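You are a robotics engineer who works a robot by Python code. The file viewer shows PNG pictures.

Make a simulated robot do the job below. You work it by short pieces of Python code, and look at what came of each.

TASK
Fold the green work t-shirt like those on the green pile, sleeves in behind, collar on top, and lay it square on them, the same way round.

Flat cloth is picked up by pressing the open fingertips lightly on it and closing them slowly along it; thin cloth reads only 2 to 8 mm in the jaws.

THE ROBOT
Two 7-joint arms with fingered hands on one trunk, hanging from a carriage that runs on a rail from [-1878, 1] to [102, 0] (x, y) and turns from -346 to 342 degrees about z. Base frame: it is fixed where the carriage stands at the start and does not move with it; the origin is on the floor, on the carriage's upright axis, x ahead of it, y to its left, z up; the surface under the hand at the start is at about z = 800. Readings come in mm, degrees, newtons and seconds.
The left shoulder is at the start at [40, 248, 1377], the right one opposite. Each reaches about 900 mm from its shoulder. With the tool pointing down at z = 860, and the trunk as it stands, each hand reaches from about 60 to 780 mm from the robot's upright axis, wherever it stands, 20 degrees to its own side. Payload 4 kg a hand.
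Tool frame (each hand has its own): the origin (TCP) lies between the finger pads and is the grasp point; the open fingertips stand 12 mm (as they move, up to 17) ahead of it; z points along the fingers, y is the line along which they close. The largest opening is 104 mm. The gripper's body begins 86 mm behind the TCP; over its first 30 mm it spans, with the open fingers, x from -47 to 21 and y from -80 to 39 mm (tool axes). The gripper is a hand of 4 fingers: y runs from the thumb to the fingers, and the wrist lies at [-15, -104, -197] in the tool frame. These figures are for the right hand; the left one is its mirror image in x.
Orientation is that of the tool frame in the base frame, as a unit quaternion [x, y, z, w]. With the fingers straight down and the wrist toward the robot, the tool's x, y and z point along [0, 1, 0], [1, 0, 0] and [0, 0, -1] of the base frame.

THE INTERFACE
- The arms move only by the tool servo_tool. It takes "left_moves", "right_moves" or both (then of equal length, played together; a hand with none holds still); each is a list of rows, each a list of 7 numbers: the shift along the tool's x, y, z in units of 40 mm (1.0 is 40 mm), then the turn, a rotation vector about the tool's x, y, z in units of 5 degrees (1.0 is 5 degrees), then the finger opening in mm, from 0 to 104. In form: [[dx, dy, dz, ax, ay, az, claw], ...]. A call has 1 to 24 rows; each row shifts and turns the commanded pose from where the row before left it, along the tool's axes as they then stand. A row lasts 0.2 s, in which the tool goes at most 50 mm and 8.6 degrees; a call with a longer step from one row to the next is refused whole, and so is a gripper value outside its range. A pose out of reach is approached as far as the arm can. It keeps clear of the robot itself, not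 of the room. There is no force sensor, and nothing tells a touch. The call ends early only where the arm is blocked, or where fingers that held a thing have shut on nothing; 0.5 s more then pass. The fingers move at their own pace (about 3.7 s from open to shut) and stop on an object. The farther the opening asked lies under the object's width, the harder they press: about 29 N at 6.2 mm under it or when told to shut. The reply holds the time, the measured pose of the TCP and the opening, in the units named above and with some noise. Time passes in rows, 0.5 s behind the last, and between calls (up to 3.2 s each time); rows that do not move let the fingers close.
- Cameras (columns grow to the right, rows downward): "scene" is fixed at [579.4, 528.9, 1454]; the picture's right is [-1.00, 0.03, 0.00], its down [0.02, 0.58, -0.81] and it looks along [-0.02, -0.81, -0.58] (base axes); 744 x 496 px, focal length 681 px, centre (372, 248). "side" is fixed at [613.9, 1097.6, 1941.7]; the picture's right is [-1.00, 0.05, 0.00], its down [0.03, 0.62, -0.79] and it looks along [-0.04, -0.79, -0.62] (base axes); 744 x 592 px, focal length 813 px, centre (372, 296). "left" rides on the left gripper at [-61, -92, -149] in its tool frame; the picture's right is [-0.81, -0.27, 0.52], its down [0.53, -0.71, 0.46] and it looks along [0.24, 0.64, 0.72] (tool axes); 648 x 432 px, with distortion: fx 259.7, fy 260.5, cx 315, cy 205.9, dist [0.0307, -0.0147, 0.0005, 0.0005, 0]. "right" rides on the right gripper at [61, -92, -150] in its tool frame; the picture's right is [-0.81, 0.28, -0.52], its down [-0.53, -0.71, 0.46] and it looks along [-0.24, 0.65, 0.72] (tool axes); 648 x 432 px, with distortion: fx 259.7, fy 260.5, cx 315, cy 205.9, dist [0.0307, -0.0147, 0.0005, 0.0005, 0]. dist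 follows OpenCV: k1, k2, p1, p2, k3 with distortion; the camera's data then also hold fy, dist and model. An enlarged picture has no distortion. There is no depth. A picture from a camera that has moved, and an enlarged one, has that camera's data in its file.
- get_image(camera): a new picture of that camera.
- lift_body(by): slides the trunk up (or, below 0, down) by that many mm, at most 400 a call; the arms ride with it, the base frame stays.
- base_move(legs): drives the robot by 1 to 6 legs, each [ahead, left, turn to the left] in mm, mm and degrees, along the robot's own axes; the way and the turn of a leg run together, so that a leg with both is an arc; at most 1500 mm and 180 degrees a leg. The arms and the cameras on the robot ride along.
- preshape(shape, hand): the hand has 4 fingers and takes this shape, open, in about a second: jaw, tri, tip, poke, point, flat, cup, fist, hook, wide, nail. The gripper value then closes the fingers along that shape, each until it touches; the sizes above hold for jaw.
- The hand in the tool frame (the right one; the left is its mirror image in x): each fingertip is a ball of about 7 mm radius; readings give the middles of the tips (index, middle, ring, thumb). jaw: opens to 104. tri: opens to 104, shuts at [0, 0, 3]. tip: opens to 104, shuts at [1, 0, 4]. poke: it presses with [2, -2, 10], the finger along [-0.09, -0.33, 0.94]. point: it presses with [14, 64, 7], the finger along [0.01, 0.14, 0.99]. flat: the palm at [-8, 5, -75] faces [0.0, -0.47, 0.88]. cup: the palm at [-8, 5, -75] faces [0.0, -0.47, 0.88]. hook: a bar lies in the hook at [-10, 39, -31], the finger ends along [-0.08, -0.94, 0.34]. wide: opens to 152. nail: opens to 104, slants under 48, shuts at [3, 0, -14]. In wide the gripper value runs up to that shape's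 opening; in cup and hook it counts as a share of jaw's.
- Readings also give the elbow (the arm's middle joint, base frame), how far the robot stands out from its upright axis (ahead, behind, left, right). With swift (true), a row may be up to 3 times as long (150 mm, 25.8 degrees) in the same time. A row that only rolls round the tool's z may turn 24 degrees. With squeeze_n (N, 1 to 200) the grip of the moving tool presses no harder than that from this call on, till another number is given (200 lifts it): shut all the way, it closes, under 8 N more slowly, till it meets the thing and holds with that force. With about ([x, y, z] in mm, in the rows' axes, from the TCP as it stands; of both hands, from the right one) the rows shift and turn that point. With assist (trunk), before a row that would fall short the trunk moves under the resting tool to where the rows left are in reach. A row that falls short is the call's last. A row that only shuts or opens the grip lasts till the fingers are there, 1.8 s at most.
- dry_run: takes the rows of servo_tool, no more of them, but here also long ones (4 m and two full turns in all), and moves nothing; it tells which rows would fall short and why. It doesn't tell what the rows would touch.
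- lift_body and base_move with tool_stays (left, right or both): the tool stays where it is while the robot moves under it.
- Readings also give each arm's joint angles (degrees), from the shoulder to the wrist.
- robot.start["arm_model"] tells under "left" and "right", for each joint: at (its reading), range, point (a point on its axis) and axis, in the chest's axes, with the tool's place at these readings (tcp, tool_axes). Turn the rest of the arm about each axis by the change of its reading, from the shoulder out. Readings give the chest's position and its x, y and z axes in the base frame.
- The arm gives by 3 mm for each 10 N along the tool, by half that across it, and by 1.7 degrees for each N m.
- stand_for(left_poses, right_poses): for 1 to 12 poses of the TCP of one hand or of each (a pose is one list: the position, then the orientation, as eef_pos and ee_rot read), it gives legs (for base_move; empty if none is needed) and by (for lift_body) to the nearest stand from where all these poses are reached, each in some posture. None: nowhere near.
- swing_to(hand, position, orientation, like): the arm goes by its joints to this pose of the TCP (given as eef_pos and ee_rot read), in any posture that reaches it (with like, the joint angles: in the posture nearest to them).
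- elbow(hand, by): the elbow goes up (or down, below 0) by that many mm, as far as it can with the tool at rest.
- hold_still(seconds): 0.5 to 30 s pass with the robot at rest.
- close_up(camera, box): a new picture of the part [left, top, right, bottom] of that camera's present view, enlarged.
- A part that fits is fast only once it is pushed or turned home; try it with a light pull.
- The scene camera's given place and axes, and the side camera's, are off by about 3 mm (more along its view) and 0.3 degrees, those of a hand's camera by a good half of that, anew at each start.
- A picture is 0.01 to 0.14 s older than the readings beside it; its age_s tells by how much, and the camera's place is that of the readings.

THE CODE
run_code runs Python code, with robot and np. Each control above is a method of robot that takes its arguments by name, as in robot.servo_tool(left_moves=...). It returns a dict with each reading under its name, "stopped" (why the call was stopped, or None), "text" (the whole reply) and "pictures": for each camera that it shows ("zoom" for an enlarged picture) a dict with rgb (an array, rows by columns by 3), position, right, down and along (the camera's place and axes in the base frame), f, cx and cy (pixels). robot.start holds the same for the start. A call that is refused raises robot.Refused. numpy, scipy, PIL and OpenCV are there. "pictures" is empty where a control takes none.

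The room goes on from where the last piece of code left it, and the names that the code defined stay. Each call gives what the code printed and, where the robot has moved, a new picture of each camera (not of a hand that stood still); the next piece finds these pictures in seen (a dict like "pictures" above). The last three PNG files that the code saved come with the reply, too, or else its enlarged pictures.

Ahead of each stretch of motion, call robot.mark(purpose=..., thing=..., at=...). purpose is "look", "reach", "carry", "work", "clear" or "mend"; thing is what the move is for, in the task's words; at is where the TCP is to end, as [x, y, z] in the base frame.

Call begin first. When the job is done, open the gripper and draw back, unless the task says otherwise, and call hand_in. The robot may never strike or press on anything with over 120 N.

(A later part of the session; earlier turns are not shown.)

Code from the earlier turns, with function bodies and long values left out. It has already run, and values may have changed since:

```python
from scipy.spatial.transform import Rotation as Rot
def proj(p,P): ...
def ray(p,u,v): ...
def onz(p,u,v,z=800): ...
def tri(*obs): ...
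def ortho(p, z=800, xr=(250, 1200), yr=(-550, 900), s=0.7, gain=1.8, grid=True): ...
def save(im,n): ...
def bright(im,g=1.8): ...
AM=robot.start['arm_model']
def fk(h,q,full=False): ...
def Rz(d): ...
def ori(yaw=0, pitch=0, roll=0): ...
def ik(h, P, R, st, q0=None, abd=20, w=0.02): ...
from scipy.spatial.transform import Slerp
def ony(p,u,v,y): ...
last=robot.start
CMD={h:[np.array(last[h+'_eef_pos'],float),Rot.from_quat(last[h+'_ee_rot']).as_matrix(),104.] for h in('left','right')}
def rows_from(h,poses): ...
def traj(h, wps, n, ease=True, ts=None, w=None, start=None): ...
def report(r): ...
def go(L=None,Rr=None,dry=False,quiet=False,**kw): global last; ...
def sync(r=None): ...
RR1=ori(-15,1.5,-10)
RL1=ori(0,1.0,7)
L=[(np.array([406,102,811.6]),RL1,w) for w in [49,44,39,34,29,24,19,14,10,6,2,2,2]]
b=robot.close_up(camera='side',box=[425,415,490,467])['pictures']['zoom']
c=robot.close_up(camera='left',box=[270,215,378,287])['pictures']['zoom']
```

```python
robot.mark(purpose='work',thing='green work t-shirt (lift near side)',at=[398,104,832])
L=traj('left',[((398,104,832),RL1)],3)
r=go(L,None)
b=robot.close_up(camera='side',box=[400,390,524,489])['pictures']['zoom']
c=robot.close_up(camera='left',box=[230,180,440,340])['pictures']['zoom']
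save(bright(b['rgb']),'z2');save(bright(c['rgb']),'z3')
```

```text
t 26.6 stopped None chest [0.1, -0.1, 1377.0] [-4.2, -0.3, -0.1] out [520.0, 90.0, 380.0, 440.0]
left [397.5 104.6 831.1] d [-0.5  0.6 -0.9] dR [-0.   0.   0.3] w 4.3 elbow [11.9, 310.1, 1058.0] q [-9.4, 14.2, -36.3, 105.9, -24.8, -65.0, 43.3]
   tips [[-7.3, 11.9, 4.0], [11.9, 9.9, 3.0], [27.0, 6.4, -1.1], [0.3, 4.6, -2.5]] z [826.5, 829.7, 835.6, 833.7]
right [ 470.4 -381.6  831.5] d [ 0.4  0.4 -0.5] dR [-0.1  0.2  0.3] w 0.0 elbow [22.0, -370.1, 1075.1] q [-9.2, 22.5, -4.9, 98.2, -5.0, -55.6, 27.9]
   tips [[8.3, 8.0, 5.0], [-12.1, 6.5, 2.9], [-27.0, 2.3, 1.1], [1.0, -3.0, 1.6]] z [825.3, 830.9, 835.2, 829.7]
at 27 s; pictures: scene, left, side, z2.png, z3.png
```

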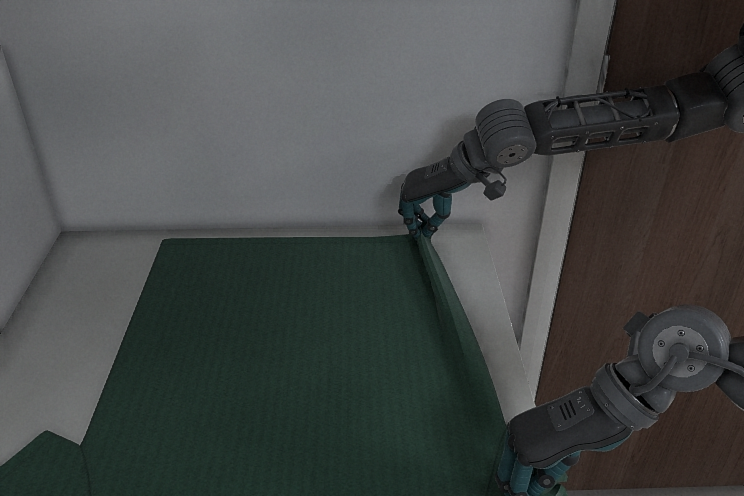

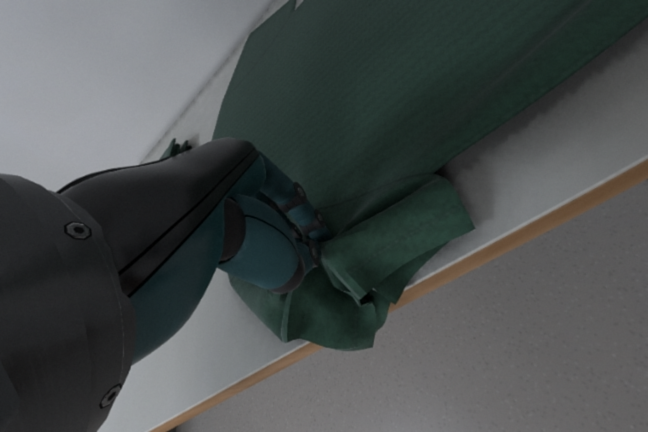

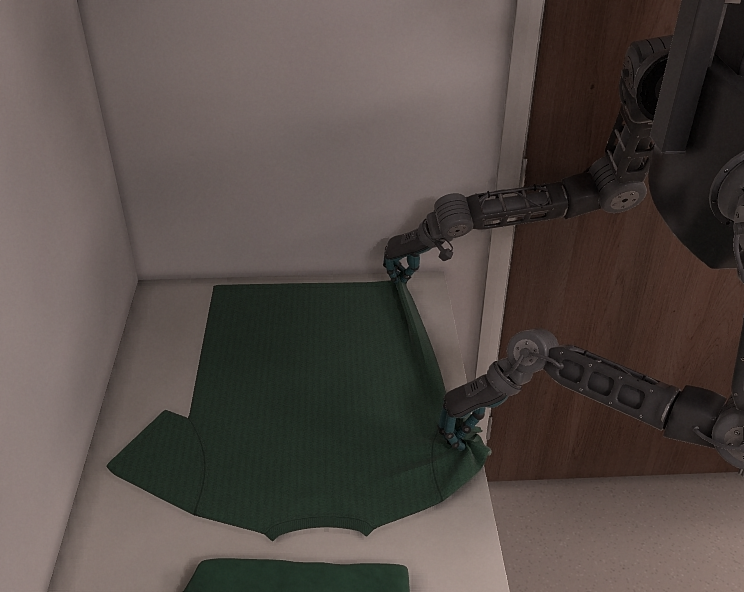

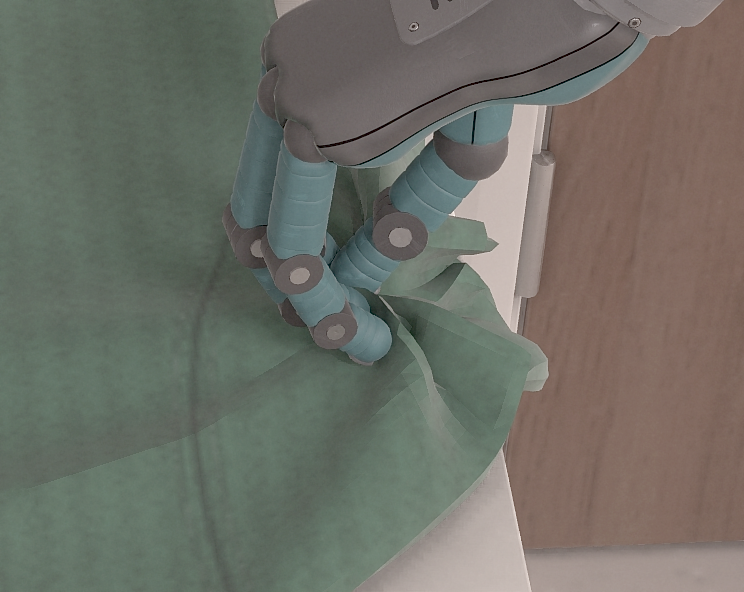

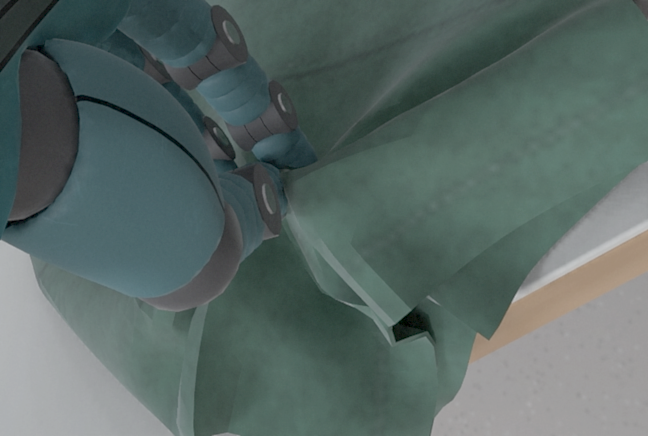

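```python
def jac(h,q):
    p,r,_=fk(h,q);J=np.zeros((6,7))
    for i in range(7):
        dq=np.array(q,float);dq[i]+=0.01;p2,r2,_=fk(h,dq)
        J[:3,i]=(p2-p)/0.01;J[3:,i]=Rot.from_matrix(r2@r.T).as_rotvec()*300/0.01
    return J
def sim(h,q,poses,st=None,W=np.ones(7),sub=3):
    st=st or (last['chest position'][0],last['robot x, y, heading'][2],last['chest position'][2])
    C=Rz(st[1]); c=np.array([st[0],0,st[2]]); q=np.array(q,float); out=[]
    for P,R,*_ in poses:
        Pl=C.T@(np.array(P,float)-c); Rl=C.T@R
        for k in range(sub):
            p,r,_=fk(h,q);e=np.r_[Pl-p,Rot.from_matrix(Rl@r.T).as_rotvec()*300]
            J=jac(h,q)*W; q=q+W*(J.T@np.linalg.solve(J@J.T+0.01*np.eye(6),e))
        p,r,pts=fk(h,q)
        out.append((q.round(1),(C@pts[3]+c).round(0),(C@pts[5]+c).round(0),round(float(np.linalg.norm(Pl-p)),1)))
    return out
st0=(0,0,1377)
s0=(np.array(robot.start['right_eef_pos']),ori(0),0)
o=sim('right',AM['right']['at'],traj('right',[((458,-335,915),ori(-15,2,-12)),((476,-385,813),RR1)],20,start=s0),st0);print(o[-1])
s0=(np.array(robot.start['left_eef_pos']),ori(0),0)
o=sim('left',AM['left']['at'],traj('left',[((425,115,900),ori(0,2,0)),((402,100,812),ori(0,0,0)),((406,102,812),RL1)],20,start=s0),st0);print(o[-1])
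Rr=traj('right',[((375,-342,826),RR1),((430,-342,900),RR1),((530,-342,825),RR1)],15)
for x in sim('right',last['right_joint angles'],Rr)[::2]:print(x)
```

```text
(array([ -7.6,  22.7,  -6.2,  93.8,  -5.7, -52.7,  29.7]), array([  31., -370., 1075.]), array([ 375., -338., 1007.]), 0.0)
(array([ -7.4,  13.9, -37.3, 101.3, -24.8, -62.5,  45. ]), array([  23.,  308., 1057.]), array([ 298.,   93., 1008.]), 0.0)
(array([-12.4,  22. ,  -4.5, 101.1,  -6.4, -55.5,  29.2]), array([   5., -368., 1076.]), array([ 352., -329., 1024.]), 0.0)
(array([-20.2,  20.7,  -4.2, 107.6, -10.3, -55.2,  31.8]), array([ -37., -361., 1081.]), array([ 307., -311., 1021.]), 0.0)
(array([-25.7,  19.4,  -4.5, 111.8, -13.7, -54.7,  33.6]), array([ -66., -354., 1087.]), array([ 276., -296., 1020.]), 0.0)
(array([-23.5,  20.4,  -4.1, 115.6, -11. , -60.2,  31.5]), array([ -54., -359., 1085.]), array([ 291., -295., 1053.]), 0.0)
(array([-15.4,  21.2,  -4.4, 116. ,  -7.3, -67.7,  28.2]), array([ -11., -363., 1076.]), array([ 334., -295., 1094.]), 0.0)
(array([ -8.3,  20.1,  -6.3, 107.8,  -7.3, -66.2,  27.7]), array([  26., -357., 1070.]), array([ 373., -295., 1080.]), 0.0)
(array([ -2.2,  18.4,  -8.3,  97.1,  -8.4, -61.4,  28.1]), array([  58., -347., 1067.]), array([ 406., -295., 1050.]), 0.0)
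(array([  2.3,  16.8,  -9.7,  87.5,  -9.8, -56.3,  29. ]), array([  82., -337., 1066.]), array([ 429., -295., 1019.]), 0.0)
at 27 s; pictures: none, as the robot has not moved
```

```python
robot.mark(purpose='work',thing='green work t-shirt (draw nearer)',at=[305,142,828])
L=traj('left',[((305,142,828),RL1)],8); Rr=traj('right',[((378,-343,828),RR1)],8)
r=go(L,Rr)
def top(p=None,z=801,n='o1',xr=(250,1100),yr=(-470,400),s=1):
    p=p or robot.get_image(camera='side')['pictures']['side']
    save(ortho(p,z=z,xr=xr,yr=yr,s=s),n); return p
p=top()
```

```text
t 29.1 stopped None chest [0.2, -0.1, 1377.0] [-4.2, -0.3, -0.1] out [420.0, 140.0, 440.0, 420.0]
left [304.5 142.1 826.9] d [-0.5  0.1 -1.1] dR [-0.   0.   0.2] w 4.3 elbow [-63.9, 361.0, 1088.9] q [-24.5, 23.5, -35.8, 117.4, -30.2, -61.8, 49.6]
   tips [[-7.3, 11.9, 4.0], [11.9, 9.9, 3.0], [26.7, 4.8, 0.5], [0.3, 4.6, -2.5]] z [822.2, 825.5, 829.7, 829.5]
right [ 377.7 -343.1  827.8] d [-0.3 -0.1 -0.2] dR [-0.   0.1  0. ] w 0.0 elbow [-64.8, -352.0, 1086.0] q [-25.6, 19.1, -4.1, 112.0, -13.6, -55.1, 33.0]
   tips [[8.3, 8.0, 5.0], [-12.1, 6.5, 2.9], [-27.0, 2.3, 1.1], [1.0, -3.0, 1.6]] z [821.6, 827.2, 831.5, 826.0]
at 29 s; pictures: scene, right, left, side, o1.png
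```

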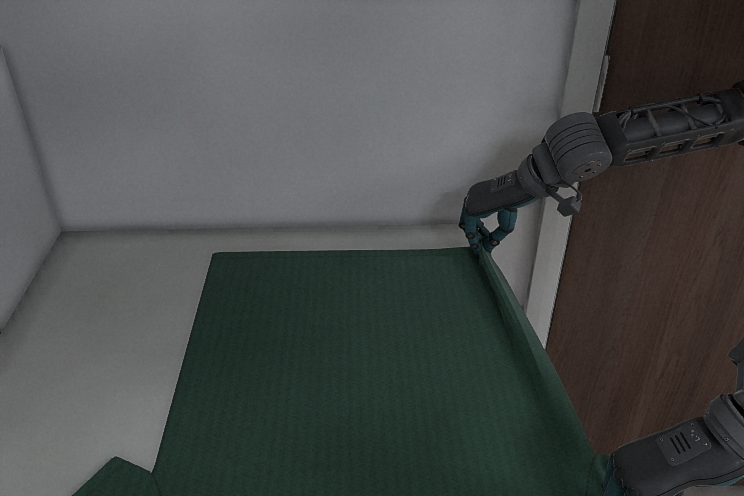

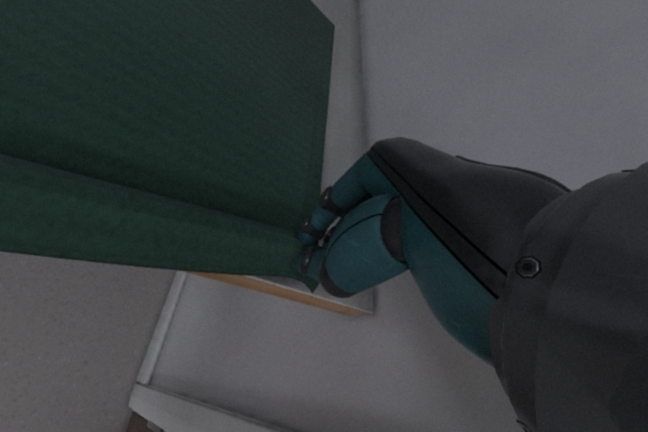

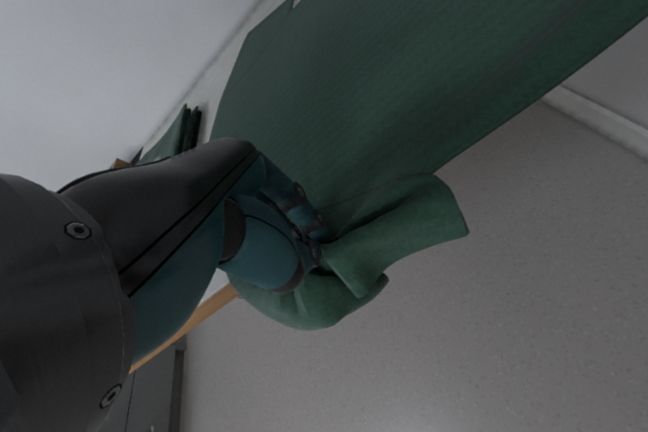

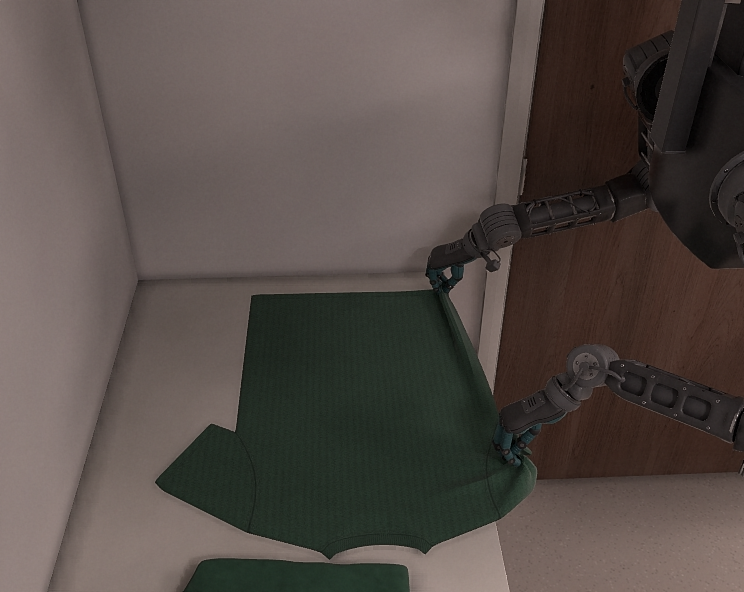

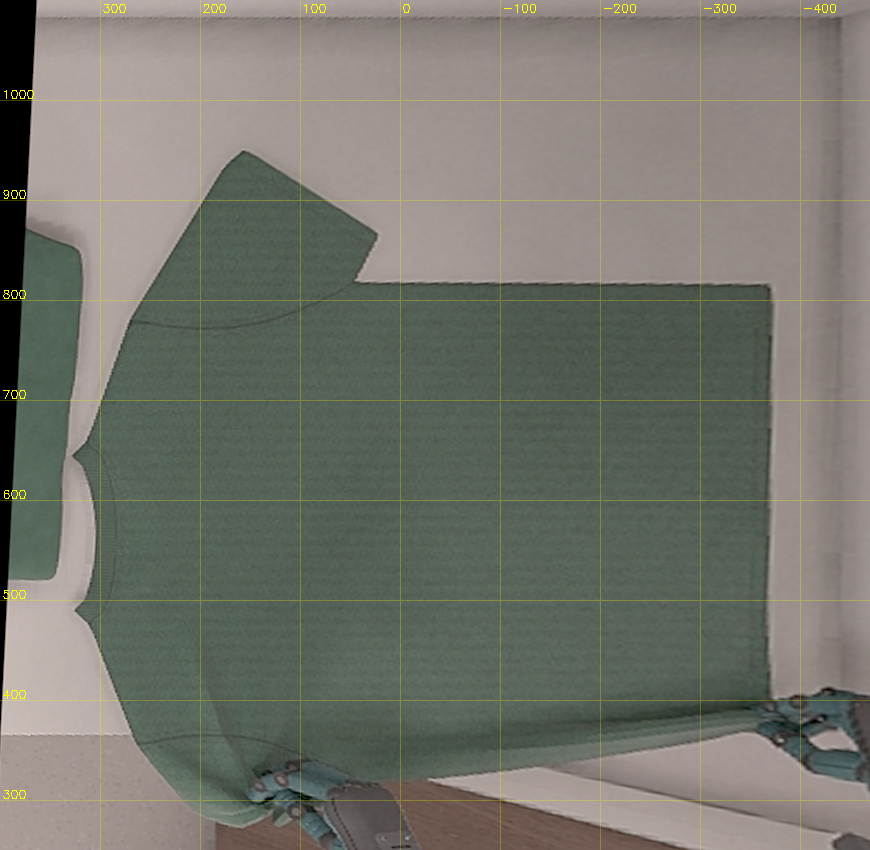

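```python
def arc(h,xe,ze,hgt,R1,n,ye=None):
    P0,Ra,w=CMD[h]; s=np.arange(1,n+1)/n; s=0.5*s+0.5*(0.5-0.5*np.cos(np.pi*s))
    Rs=Slerp([0,1],Rot.from_matrix([Ra,R1]))(np.clip(s,0,1)).as_matrix(); out=[]
    for si,R in zip(s,Rs):
        u=0.5-0.5*np.cos(np.pi*si)
        out.append((np.array([P0[0]+(xe-P0[0])*u,P0[1]+((P0[1] if ye is None else ye)-P0[1])*u,P0[2]+(ze-P0[2])*u+hgt*np.sin(np.pi*si)]),R,w))
    return out
robot.mark(purpose='work',thing='green work t-shirt (fold near side in)',at=[532,142,830])
L=arc('left',532,832,85,ori(0,-22,7),15); Rr=arc('right',470,828,36,ori(-15,-22,-10),15)
print(sim('right',last['right_joint angles'],Rr)[-1])
r=go(L,Rr); p=top()
```

```text
(array([  6. ,  19. ,  -8.3,  87.4,   6.3, -79.7,  18. ]), array([ 102., -350., 1074.]), array([ 453., -318., 1050.]), 0.0)
t 33.0 stopped None chest [0.2, -0.1, 1377.2] [-4.2, -0.3, -0.1] out [600.0, 90.0, 380.0, 410.0]
left [532.1 142.7 831.8] d [ 0.1  0.7 -0.2] dR [-0.2 -0.2 -0. ] w 4.2 elbow [198.9, 298.8, 1097.9] q [25.3, 12.3, -37.1, 72.9, 11.6, -77.1, 28.4]
   tips [[-7.3, 11.9, 4.0], [11.9, 9.9, 3.0], [26.7, 4.8, 0.5], [2.5, 6.2, -3.2]] z [822.9, 826.7, 832.5, 832.7]
right [ 469.6 -342.5  827.3] d [-0.4  0.5 -0.7] dR [-0.2 -0.1  0.2] w 0.0 elbow [101.0, -348.0, 1073.0] q [5.7, 18.7, -8.0, 87.5, 5.8, -79.4, 17.8]
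   tips [[8.3, 8.0, 5.0], [-12.1, 6.5, 2.9], [-27.0, 2.3, 1.1], [1.0, -3.0, 1.6]] z [818.4, 824.2, 829.9, 826.8]
at 33 s; pictures: scene, right, left, side, o1.png
```

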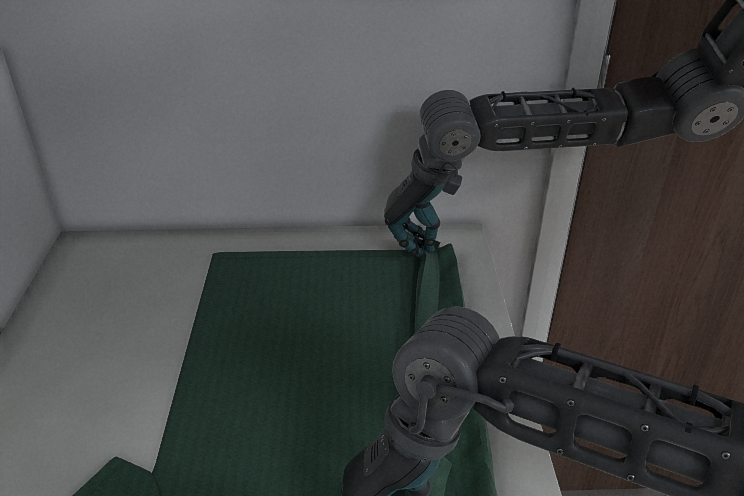

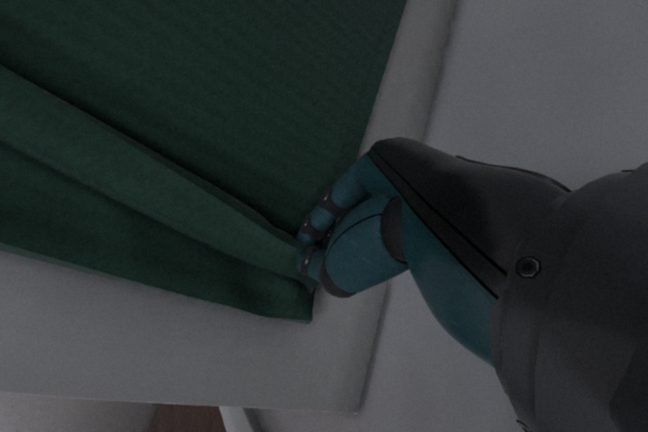

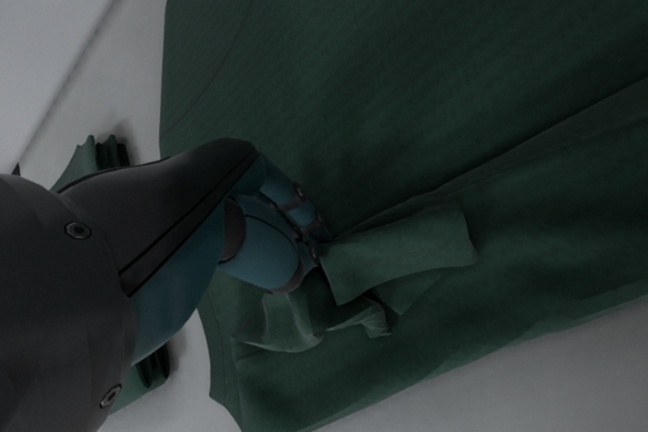

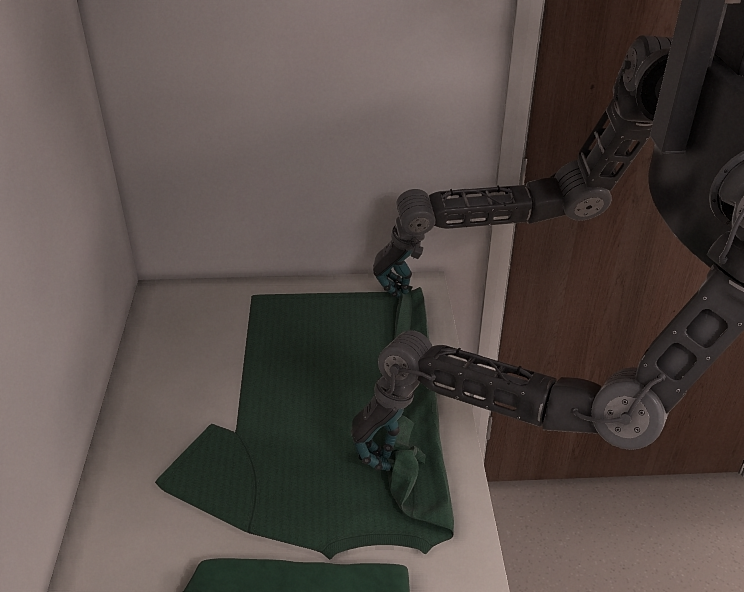

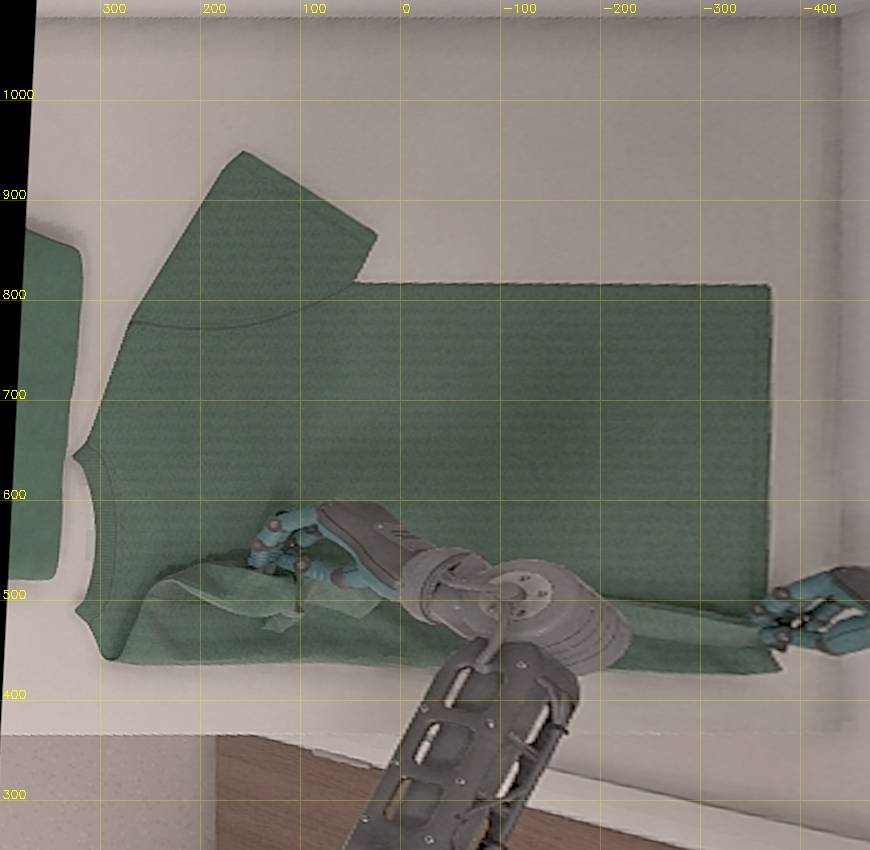

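```python
robot.mark(purpose='clear',thing='green work t-shirt (near side)',at=[600,142,900])
def rel(h,steps):
    P0,R,w=CMD[h]; return [(P0+np.array(d,float),R,w) for d,w in steps]
st=[((3,0,1),16),((8,0,3),28),((13,0,6),40),((18,0,12),48),((25,0,24),48)]
L=rel('left',st);Rr=rel('right',st)
L+=traj('left',[((620,145,905),ori(0,-5,7))],5,start=L[-1]); Rr+=traj('right',[((560,-335,900),ori(-15,-5,-10))],5,start=Rr[-1])
r=go(L,Rr); p=top()
a=robot.close_up(camera='scene',box=[330,220,560,373])['pictures']['zoom']
b=robot.close_up(camera='side',box=[300,400,500,560])['pictures']['zoom']
save(bright(a['rgb']),'z1');save(bright(b['rgb']),'z2')
```

```text
t 35.7 stopped None chest [0.3, -0.1, 1376.7] [-4.2, -0.3, -0.1] out [690.0, 90.0, 380.0, 410.0]
left [620.1 145.7 905.1] d [0.1 0.7 0.1] dR [-0.2  0.  -0.1] w 46.9 elbow [222.1, 303.0, 1112.0] q [30.0, 13.0, -36.2, 76.0, 5.2, -69.8, 30.9]
   tips [[-5.3, 30.4, 3.9], [11.4, 31.3, 3.5], [26.7, 31.8, -0.5], [0.4, -32.1, 3.4]] z [897.9, 900.2, 906.0, 904.6]
right [ 560.4 -334.7  899.7] d [ 0.4  0.3 -0.3] dR [-0.1  0.3  0.2] w 46.8 elbow [134.0, -345.9, 1080.2] q [12.0, 18.5, -10.7, 90.3, -1.3, -73.4, 23.0]
   tips [[5.8, 31.4, 4.7], [-10.7, 30.2, 4.2], [-27.1, 31.7, 0.9], [-0.3, -32.3, 2.7]] z [891.2, 894.7, 900.7, 900.1]
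at 36 s; pictures: scene, right, left, side, o1.png, z1.png, z2.png
```

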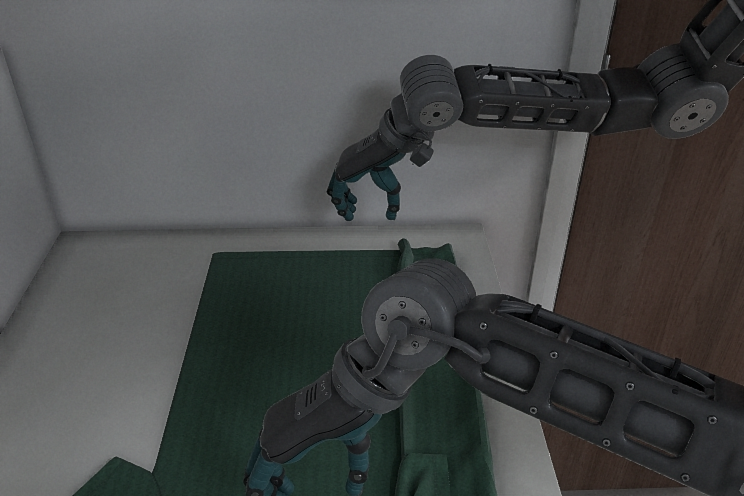

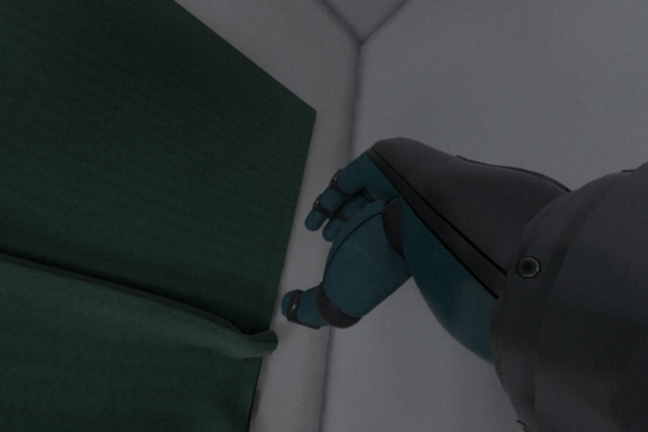

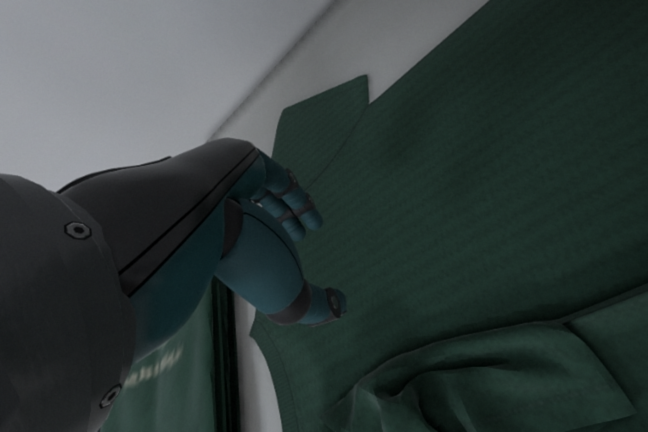

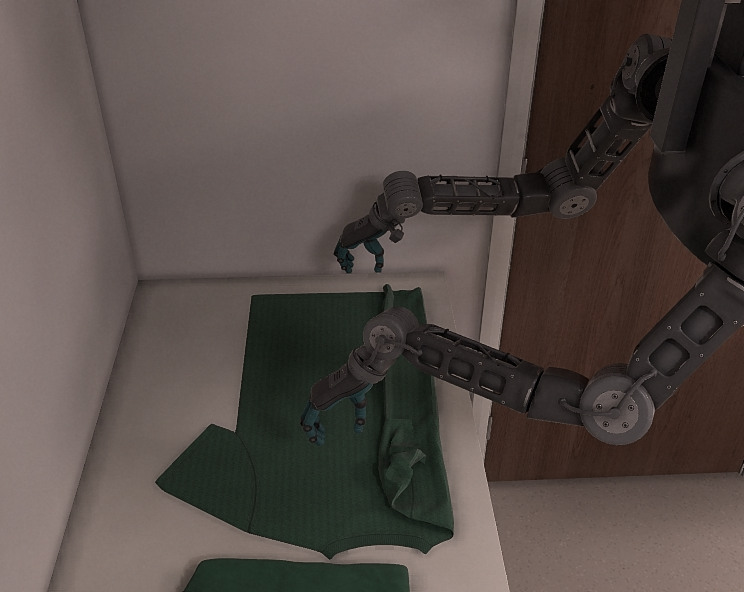

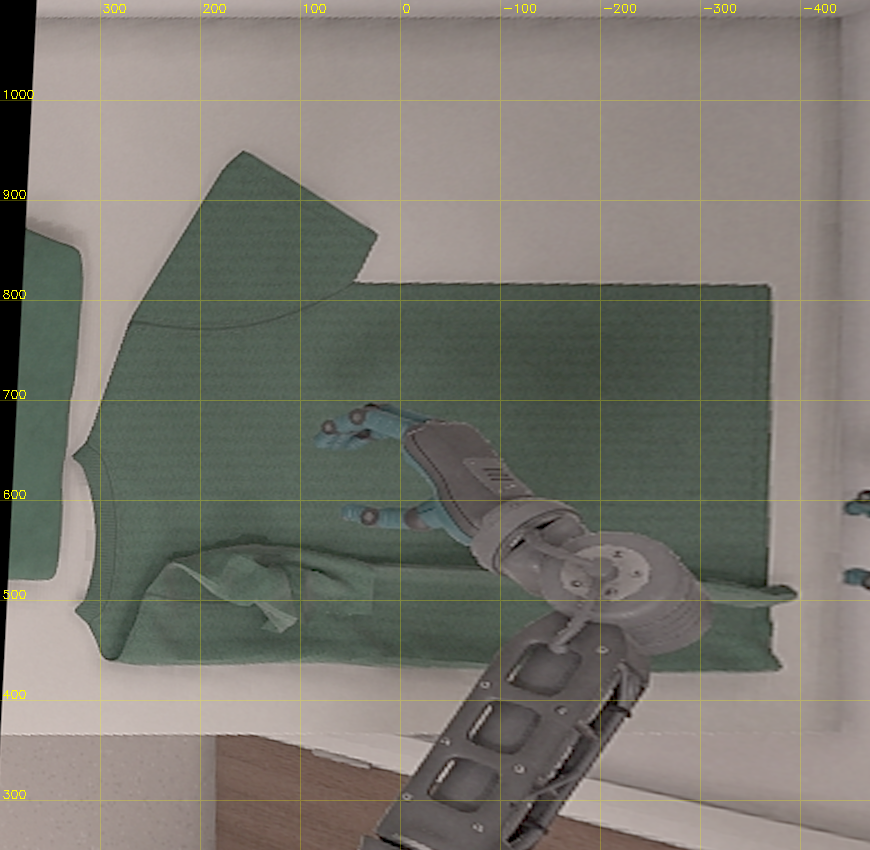

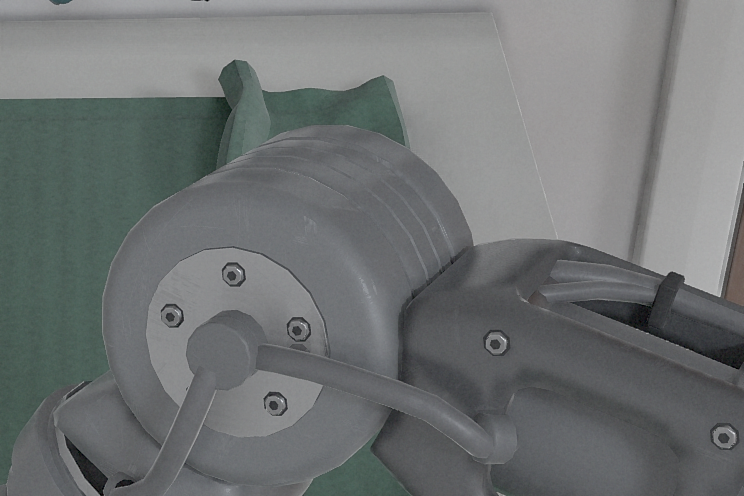

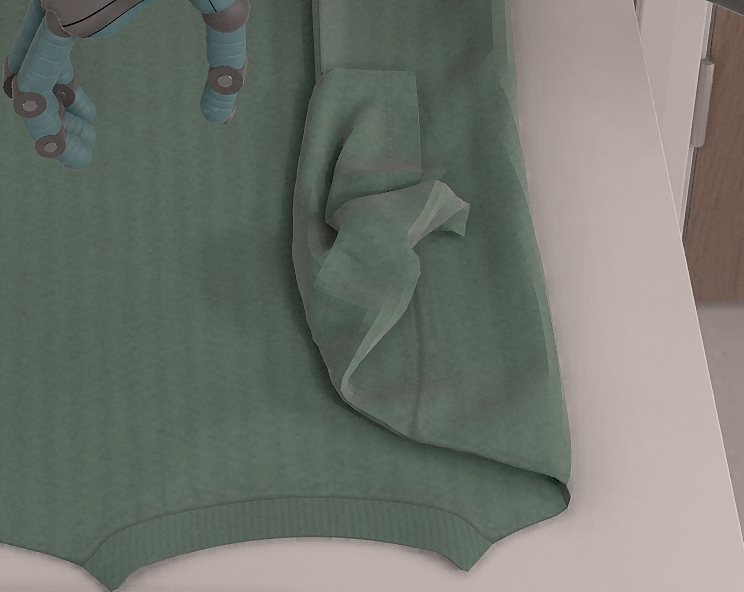

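```python
zs=robot.close_up(camera='side',box=[360,410,470,530])['pictures']['zoom']
zl=robot.close_up(camera='left',box=[330,280,648,432])['pictures']['zoom']
zr=robot.close_up(camera='right',box=[150,270,330,400])['pictures']['zoom']
save(bright(zs['rgb']),'z1');save(bright(zl['rgb'],2.2),'z2');save(bright(zr['rgb'],2.2),'z3')
```

```text
at 36 s; pictures: z1.png, z2.png, z3.png
```

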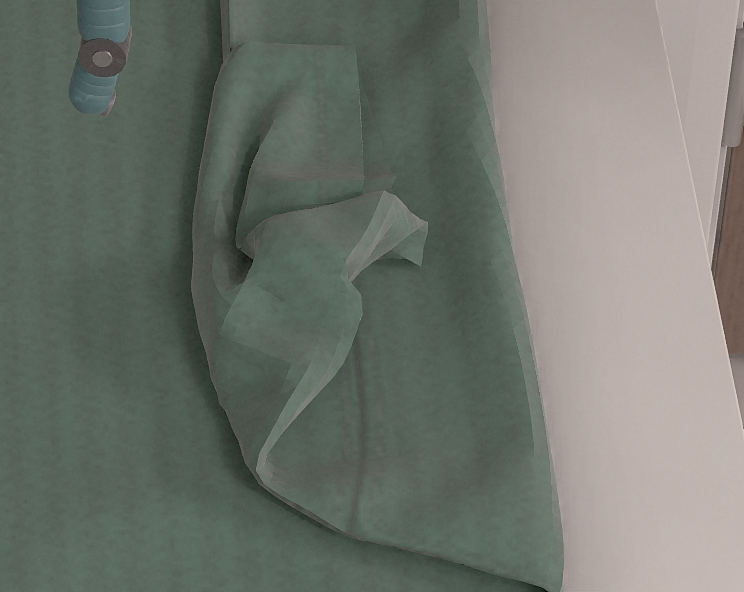

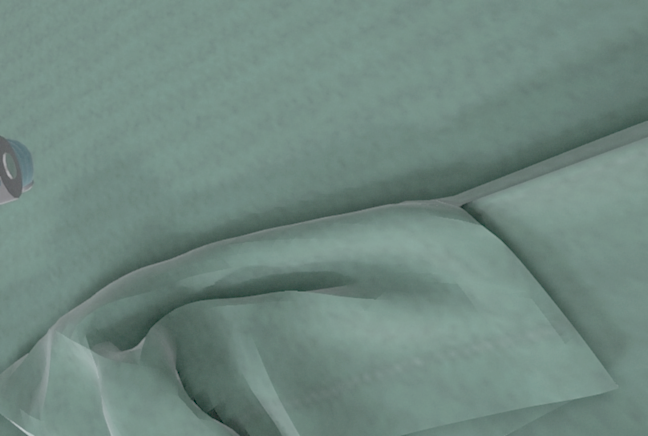

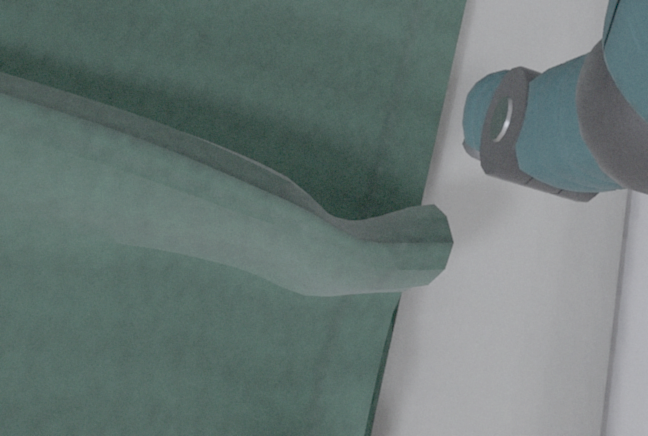

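```python
print('cuff low corner',tri((zs,356,45),(zl,617,386)))
print('armpit',tri((zs,232,48),(zl,462,203)))
print('crease',tri((zs,238,243),(zl,190,305)))
print('hem curl',tri((zr,440,225),(a,238,63)))
print('hem fold corner',onz(a,385,77,810))
for z in (815,830,840): print(z,onz(zs,385,191,z).round(0),onz(zs,424,262,z).round(0),onz(zs,346,278,z).round(0),onz(zs,260,470,z).round(0))
```

```text
cuff low corner (array([487.02851295,  50.25679955, 824.28219877]), [np.float64(0.8), np.float64(0.8)])
armpit (array([533.50685472,  49.05540524, 823.5159466 ]), [np.float64(1.2), np.float64(1.2)])
crease (array([536.99470948, 142.16944324, 821.24392672]), [np.float64(1.4), np.float64(1.4)])
hem curl (array([ 506.088943  , -356.87224063,  832.11827965]), [np.float64(2.3), np.float64(2.3)])
hem fold corner [ 427.90371872 -373.22528296  810.        ]
815 [483. 115. 815.] [472. 149. 815.] [500. 155. 815.] [537. 237. 815.]
830 [484. 128. 830.] [473. 162. 830.] [502. 167. 830.] [538. 249. 830.]
840 [485. 137. 840.] [475. 170. 840.] [503. 176. 840.] [539. 256. 840.]
at 36 s; pictures: none, as the robot has not moved
```

```python
robot.mark(purpose='mend',thing='green work t-shirt (doubled sleeve, curled hem)',at=[488,135,827])
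RL2=ori(-70,4,5); RRs=ori(-15,-12,0)
L=traj('left',[((510,138,885),ori(-55,2,5)),((488,135,855),RL2),((488,135,829),RL2)],16,ts=[0.55,0.8,1],w=46)
Rr=traj('right',[((462,-337,868),RRs),((450,-338,832),RRs),((475,-338,829),RRs),((520,-338,826),RRs),((545,-338,850),RRs)],16,ts=[0.35,0.52,0.63,0.83,1])
go(L,Rr,dry=True)
print(sim('left',last['left_joint angles'],L)[-1]); print(min(x[1][1] for x in sim('right',last['right_joint angles'],Rr)))
r=go(L,Rr)
zs=robot.close_up(camera='side',box=[360,410,470,530])['pictures']['zoom']
zl=robot.close_up(camera='left',box=[230,180,470,360])['pictures']['zoom']
zc=robot.close_up(camera='scene',box=[330,200,480,300])['pictures']['zoom']
save(bright(zs['rgb']),'z1');save(bright(zl['rgb'],2.2),'z2');save(bright(zc['rgb'],2),'z3')
```

```text
left_moves max step 15.5 8.4
right_moves max step 21.3 2.7
every row is in reach
left fingertips at the last pose, as now bent (base frame): [[493.0, 104.0, 826.0], [509.0, 110.0, 828.0], [524.0, 115.0, 833.0], [477.0, 166.0, 823.0]]
right fingertips at the last pose, as now bent (base frame): [[574.0, -340.0, 838.0], [570.0, -356.0, 838.0], [567.0, -373.0, 841.0], [513.0, -330.0, 853.0]]
(array([ 21.1,  36.2, -48.9,  85. ,  69.2, -42.1, -52.1]), array([ 159.,  421., 1127.]), array([ 445.,  245., 1019.]), 0.0)
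-363.0
t 39.2 stopped None chest [0.2, -0.2, 1376.7] [-4.2, -0.3, -0.1] out [610.0, 90.0, 500.0, 410.0]
left [488.5 135.3 828.6] d [ 0.5  0.3 -0.4] dR [-0.1 -0.1  0. ] w 46.4 elbow [157.0, 419.1, 1124.9] q [20.7, 35.8, -48.2, 84.8, 69.0, -42.3, -52.6]
   tips [[-6.2, 30.1, 4.4], [11.2, 29.5, 3.7], [27.4, 30.8, 0.3], [0.1, -31.1, 3.1]] z [825.9, 828.1, 833.0, 823.3]
right [ 544.5 -337.9  848.6] d [-0.5  0.1 -1.4] dR [-0.  0. -0.] w 46.8 elbow [129.1, -344.9, 1078.1] q [11.0, 17.8, -5.5, 82.6, 10.5, -68.6, 19.3]
   tips [[5.8, 31.4, 4.7], [-10.7, 30.2, 4.2], [-27.1, 31.7, 0.9], [-0.3, -32.3, 2.7]] z [837.5, 838.2, 841.1, 852.7]
at 39 s; pictures: scene, right, left, side, z1.png, z2.png, z3.png
```

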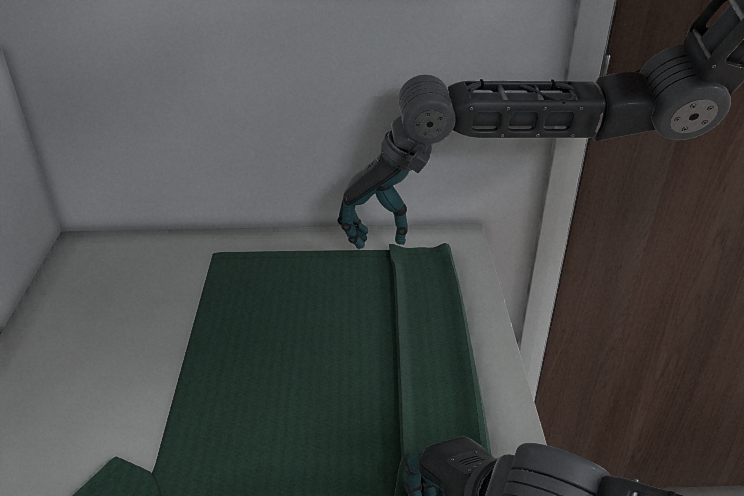

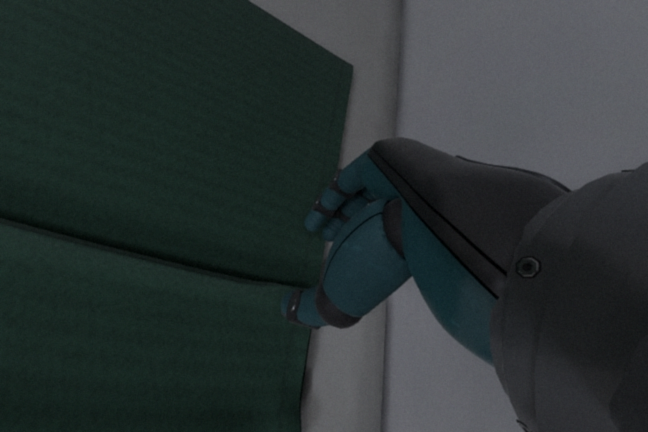

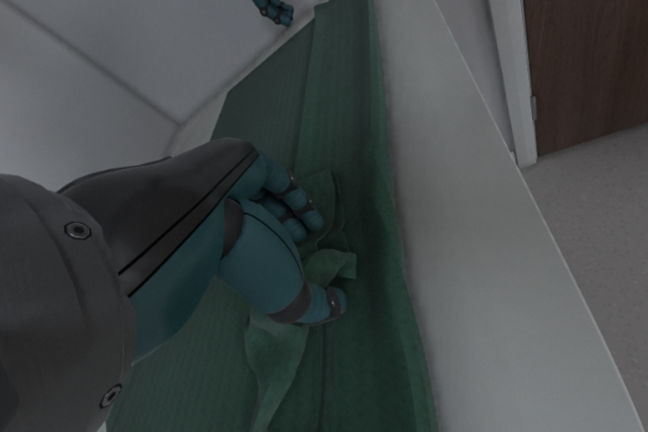

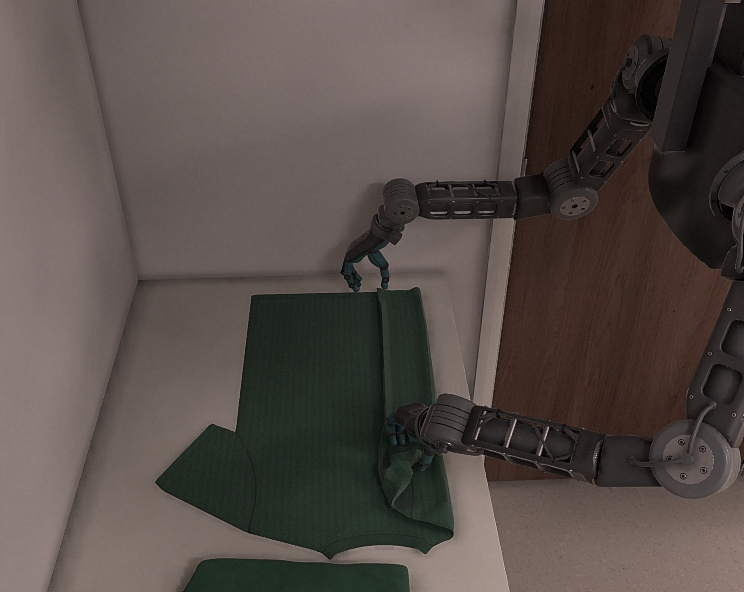

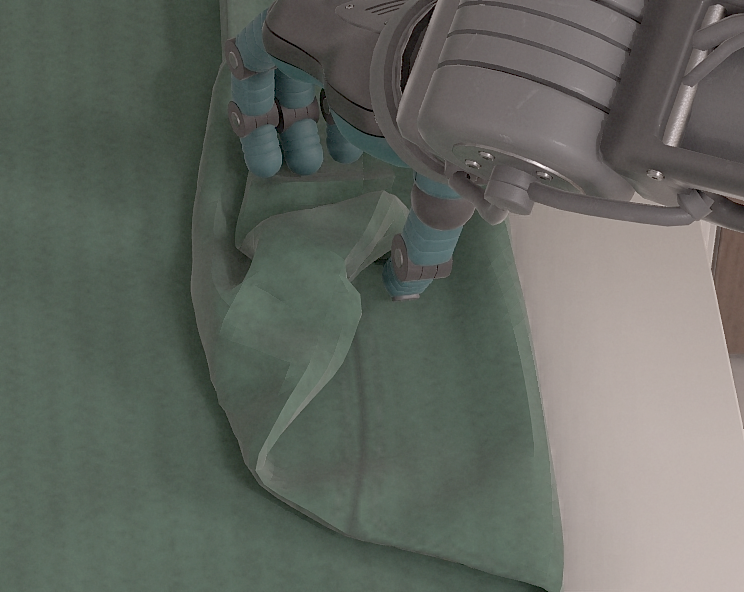

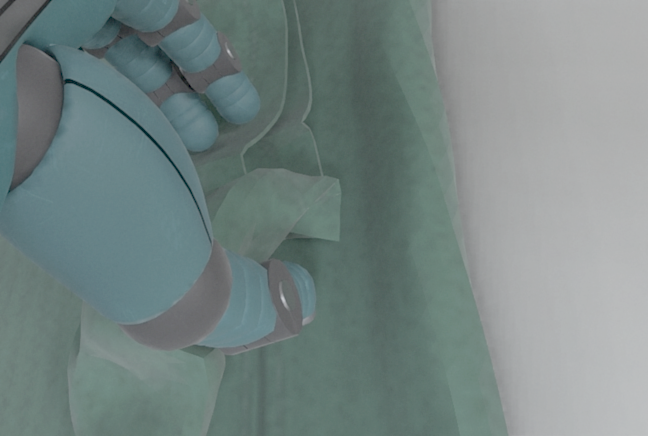

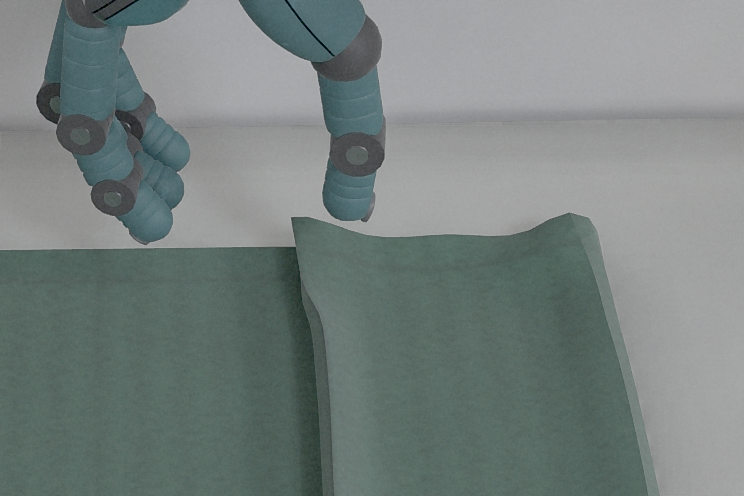

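```python
print(tri((zs,385,191),(zl,262,170)),tri((zs,346,278),(zl,215,255)))
L=[(np.array([488,136,z]),RL2,w) for z,w in [(826,44),(824,38),(823.5,32),(823.5,26),(823.5,20),(823.5,14),(823.5,8),(824,2),(824,2),(824,2)]]
r=go(L,None)
zs=robot.close_up(camera='side',box=[360,410,470,530])['pictures']['zoom']
zl=robot.close_up(camera='left',box=[230,180,470,360])['pictures']['zoom']
save(bright(zs['rgb']),'z1');save(bright(zl['rgb'],2.2),'z2')
```

```text
(array([483.74916017, 130.33113766, 829.52782762]), [np.float64(2.2), np.float64(2.2)]) (array([502.01793293, 154.68042983, 820.41707761]), [np.float64(3.9), np.float64(3.9)])
t 41.8 stopped None chest [0.2, -0.1, 1376.7] [-4.2, -0.3, -0.1] out [610.0, 90.0, 500.0, 410.0]
left [488.2 135.9 823.4] d [ 0.2 -0.1 -0.6] dR [-0.  -0.1  0. ] w 5.1 elbow [156.9, 417.9, 1123.9] q [20.6, 35.4, -48.3, 83.9, 69.3, -41.9, -53.4]
   tips [[-3.7, 13.3, 4.9], [11.8, 8.8, 2.2], [28.3, 4.6, 0.2], [-0.9, 3.5, -3.2]] z [819.1, 822.9, 826.0, 826.7]
right [ 544.4 -337.8  848.5] d [-0.6  0.2 -1.5] dR [-0.  0. -0.] w 46.8 elbow [129.1, -344.9, 1078.1] q [11.0, 17.8, -5.5, 82.6, 10.5, -68.6, 19.3]
   tips [[5.8, 31.4, 4.7], [-10.7, 30.2, 4.2], [-27.1, 31.7, 0.9], [-0.3, -32.3, 2.7]] z [837.4, 838.1, 841.0, 852.6]
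at 42 s; pictures: scene, left, side, z1.png, z2.png
```

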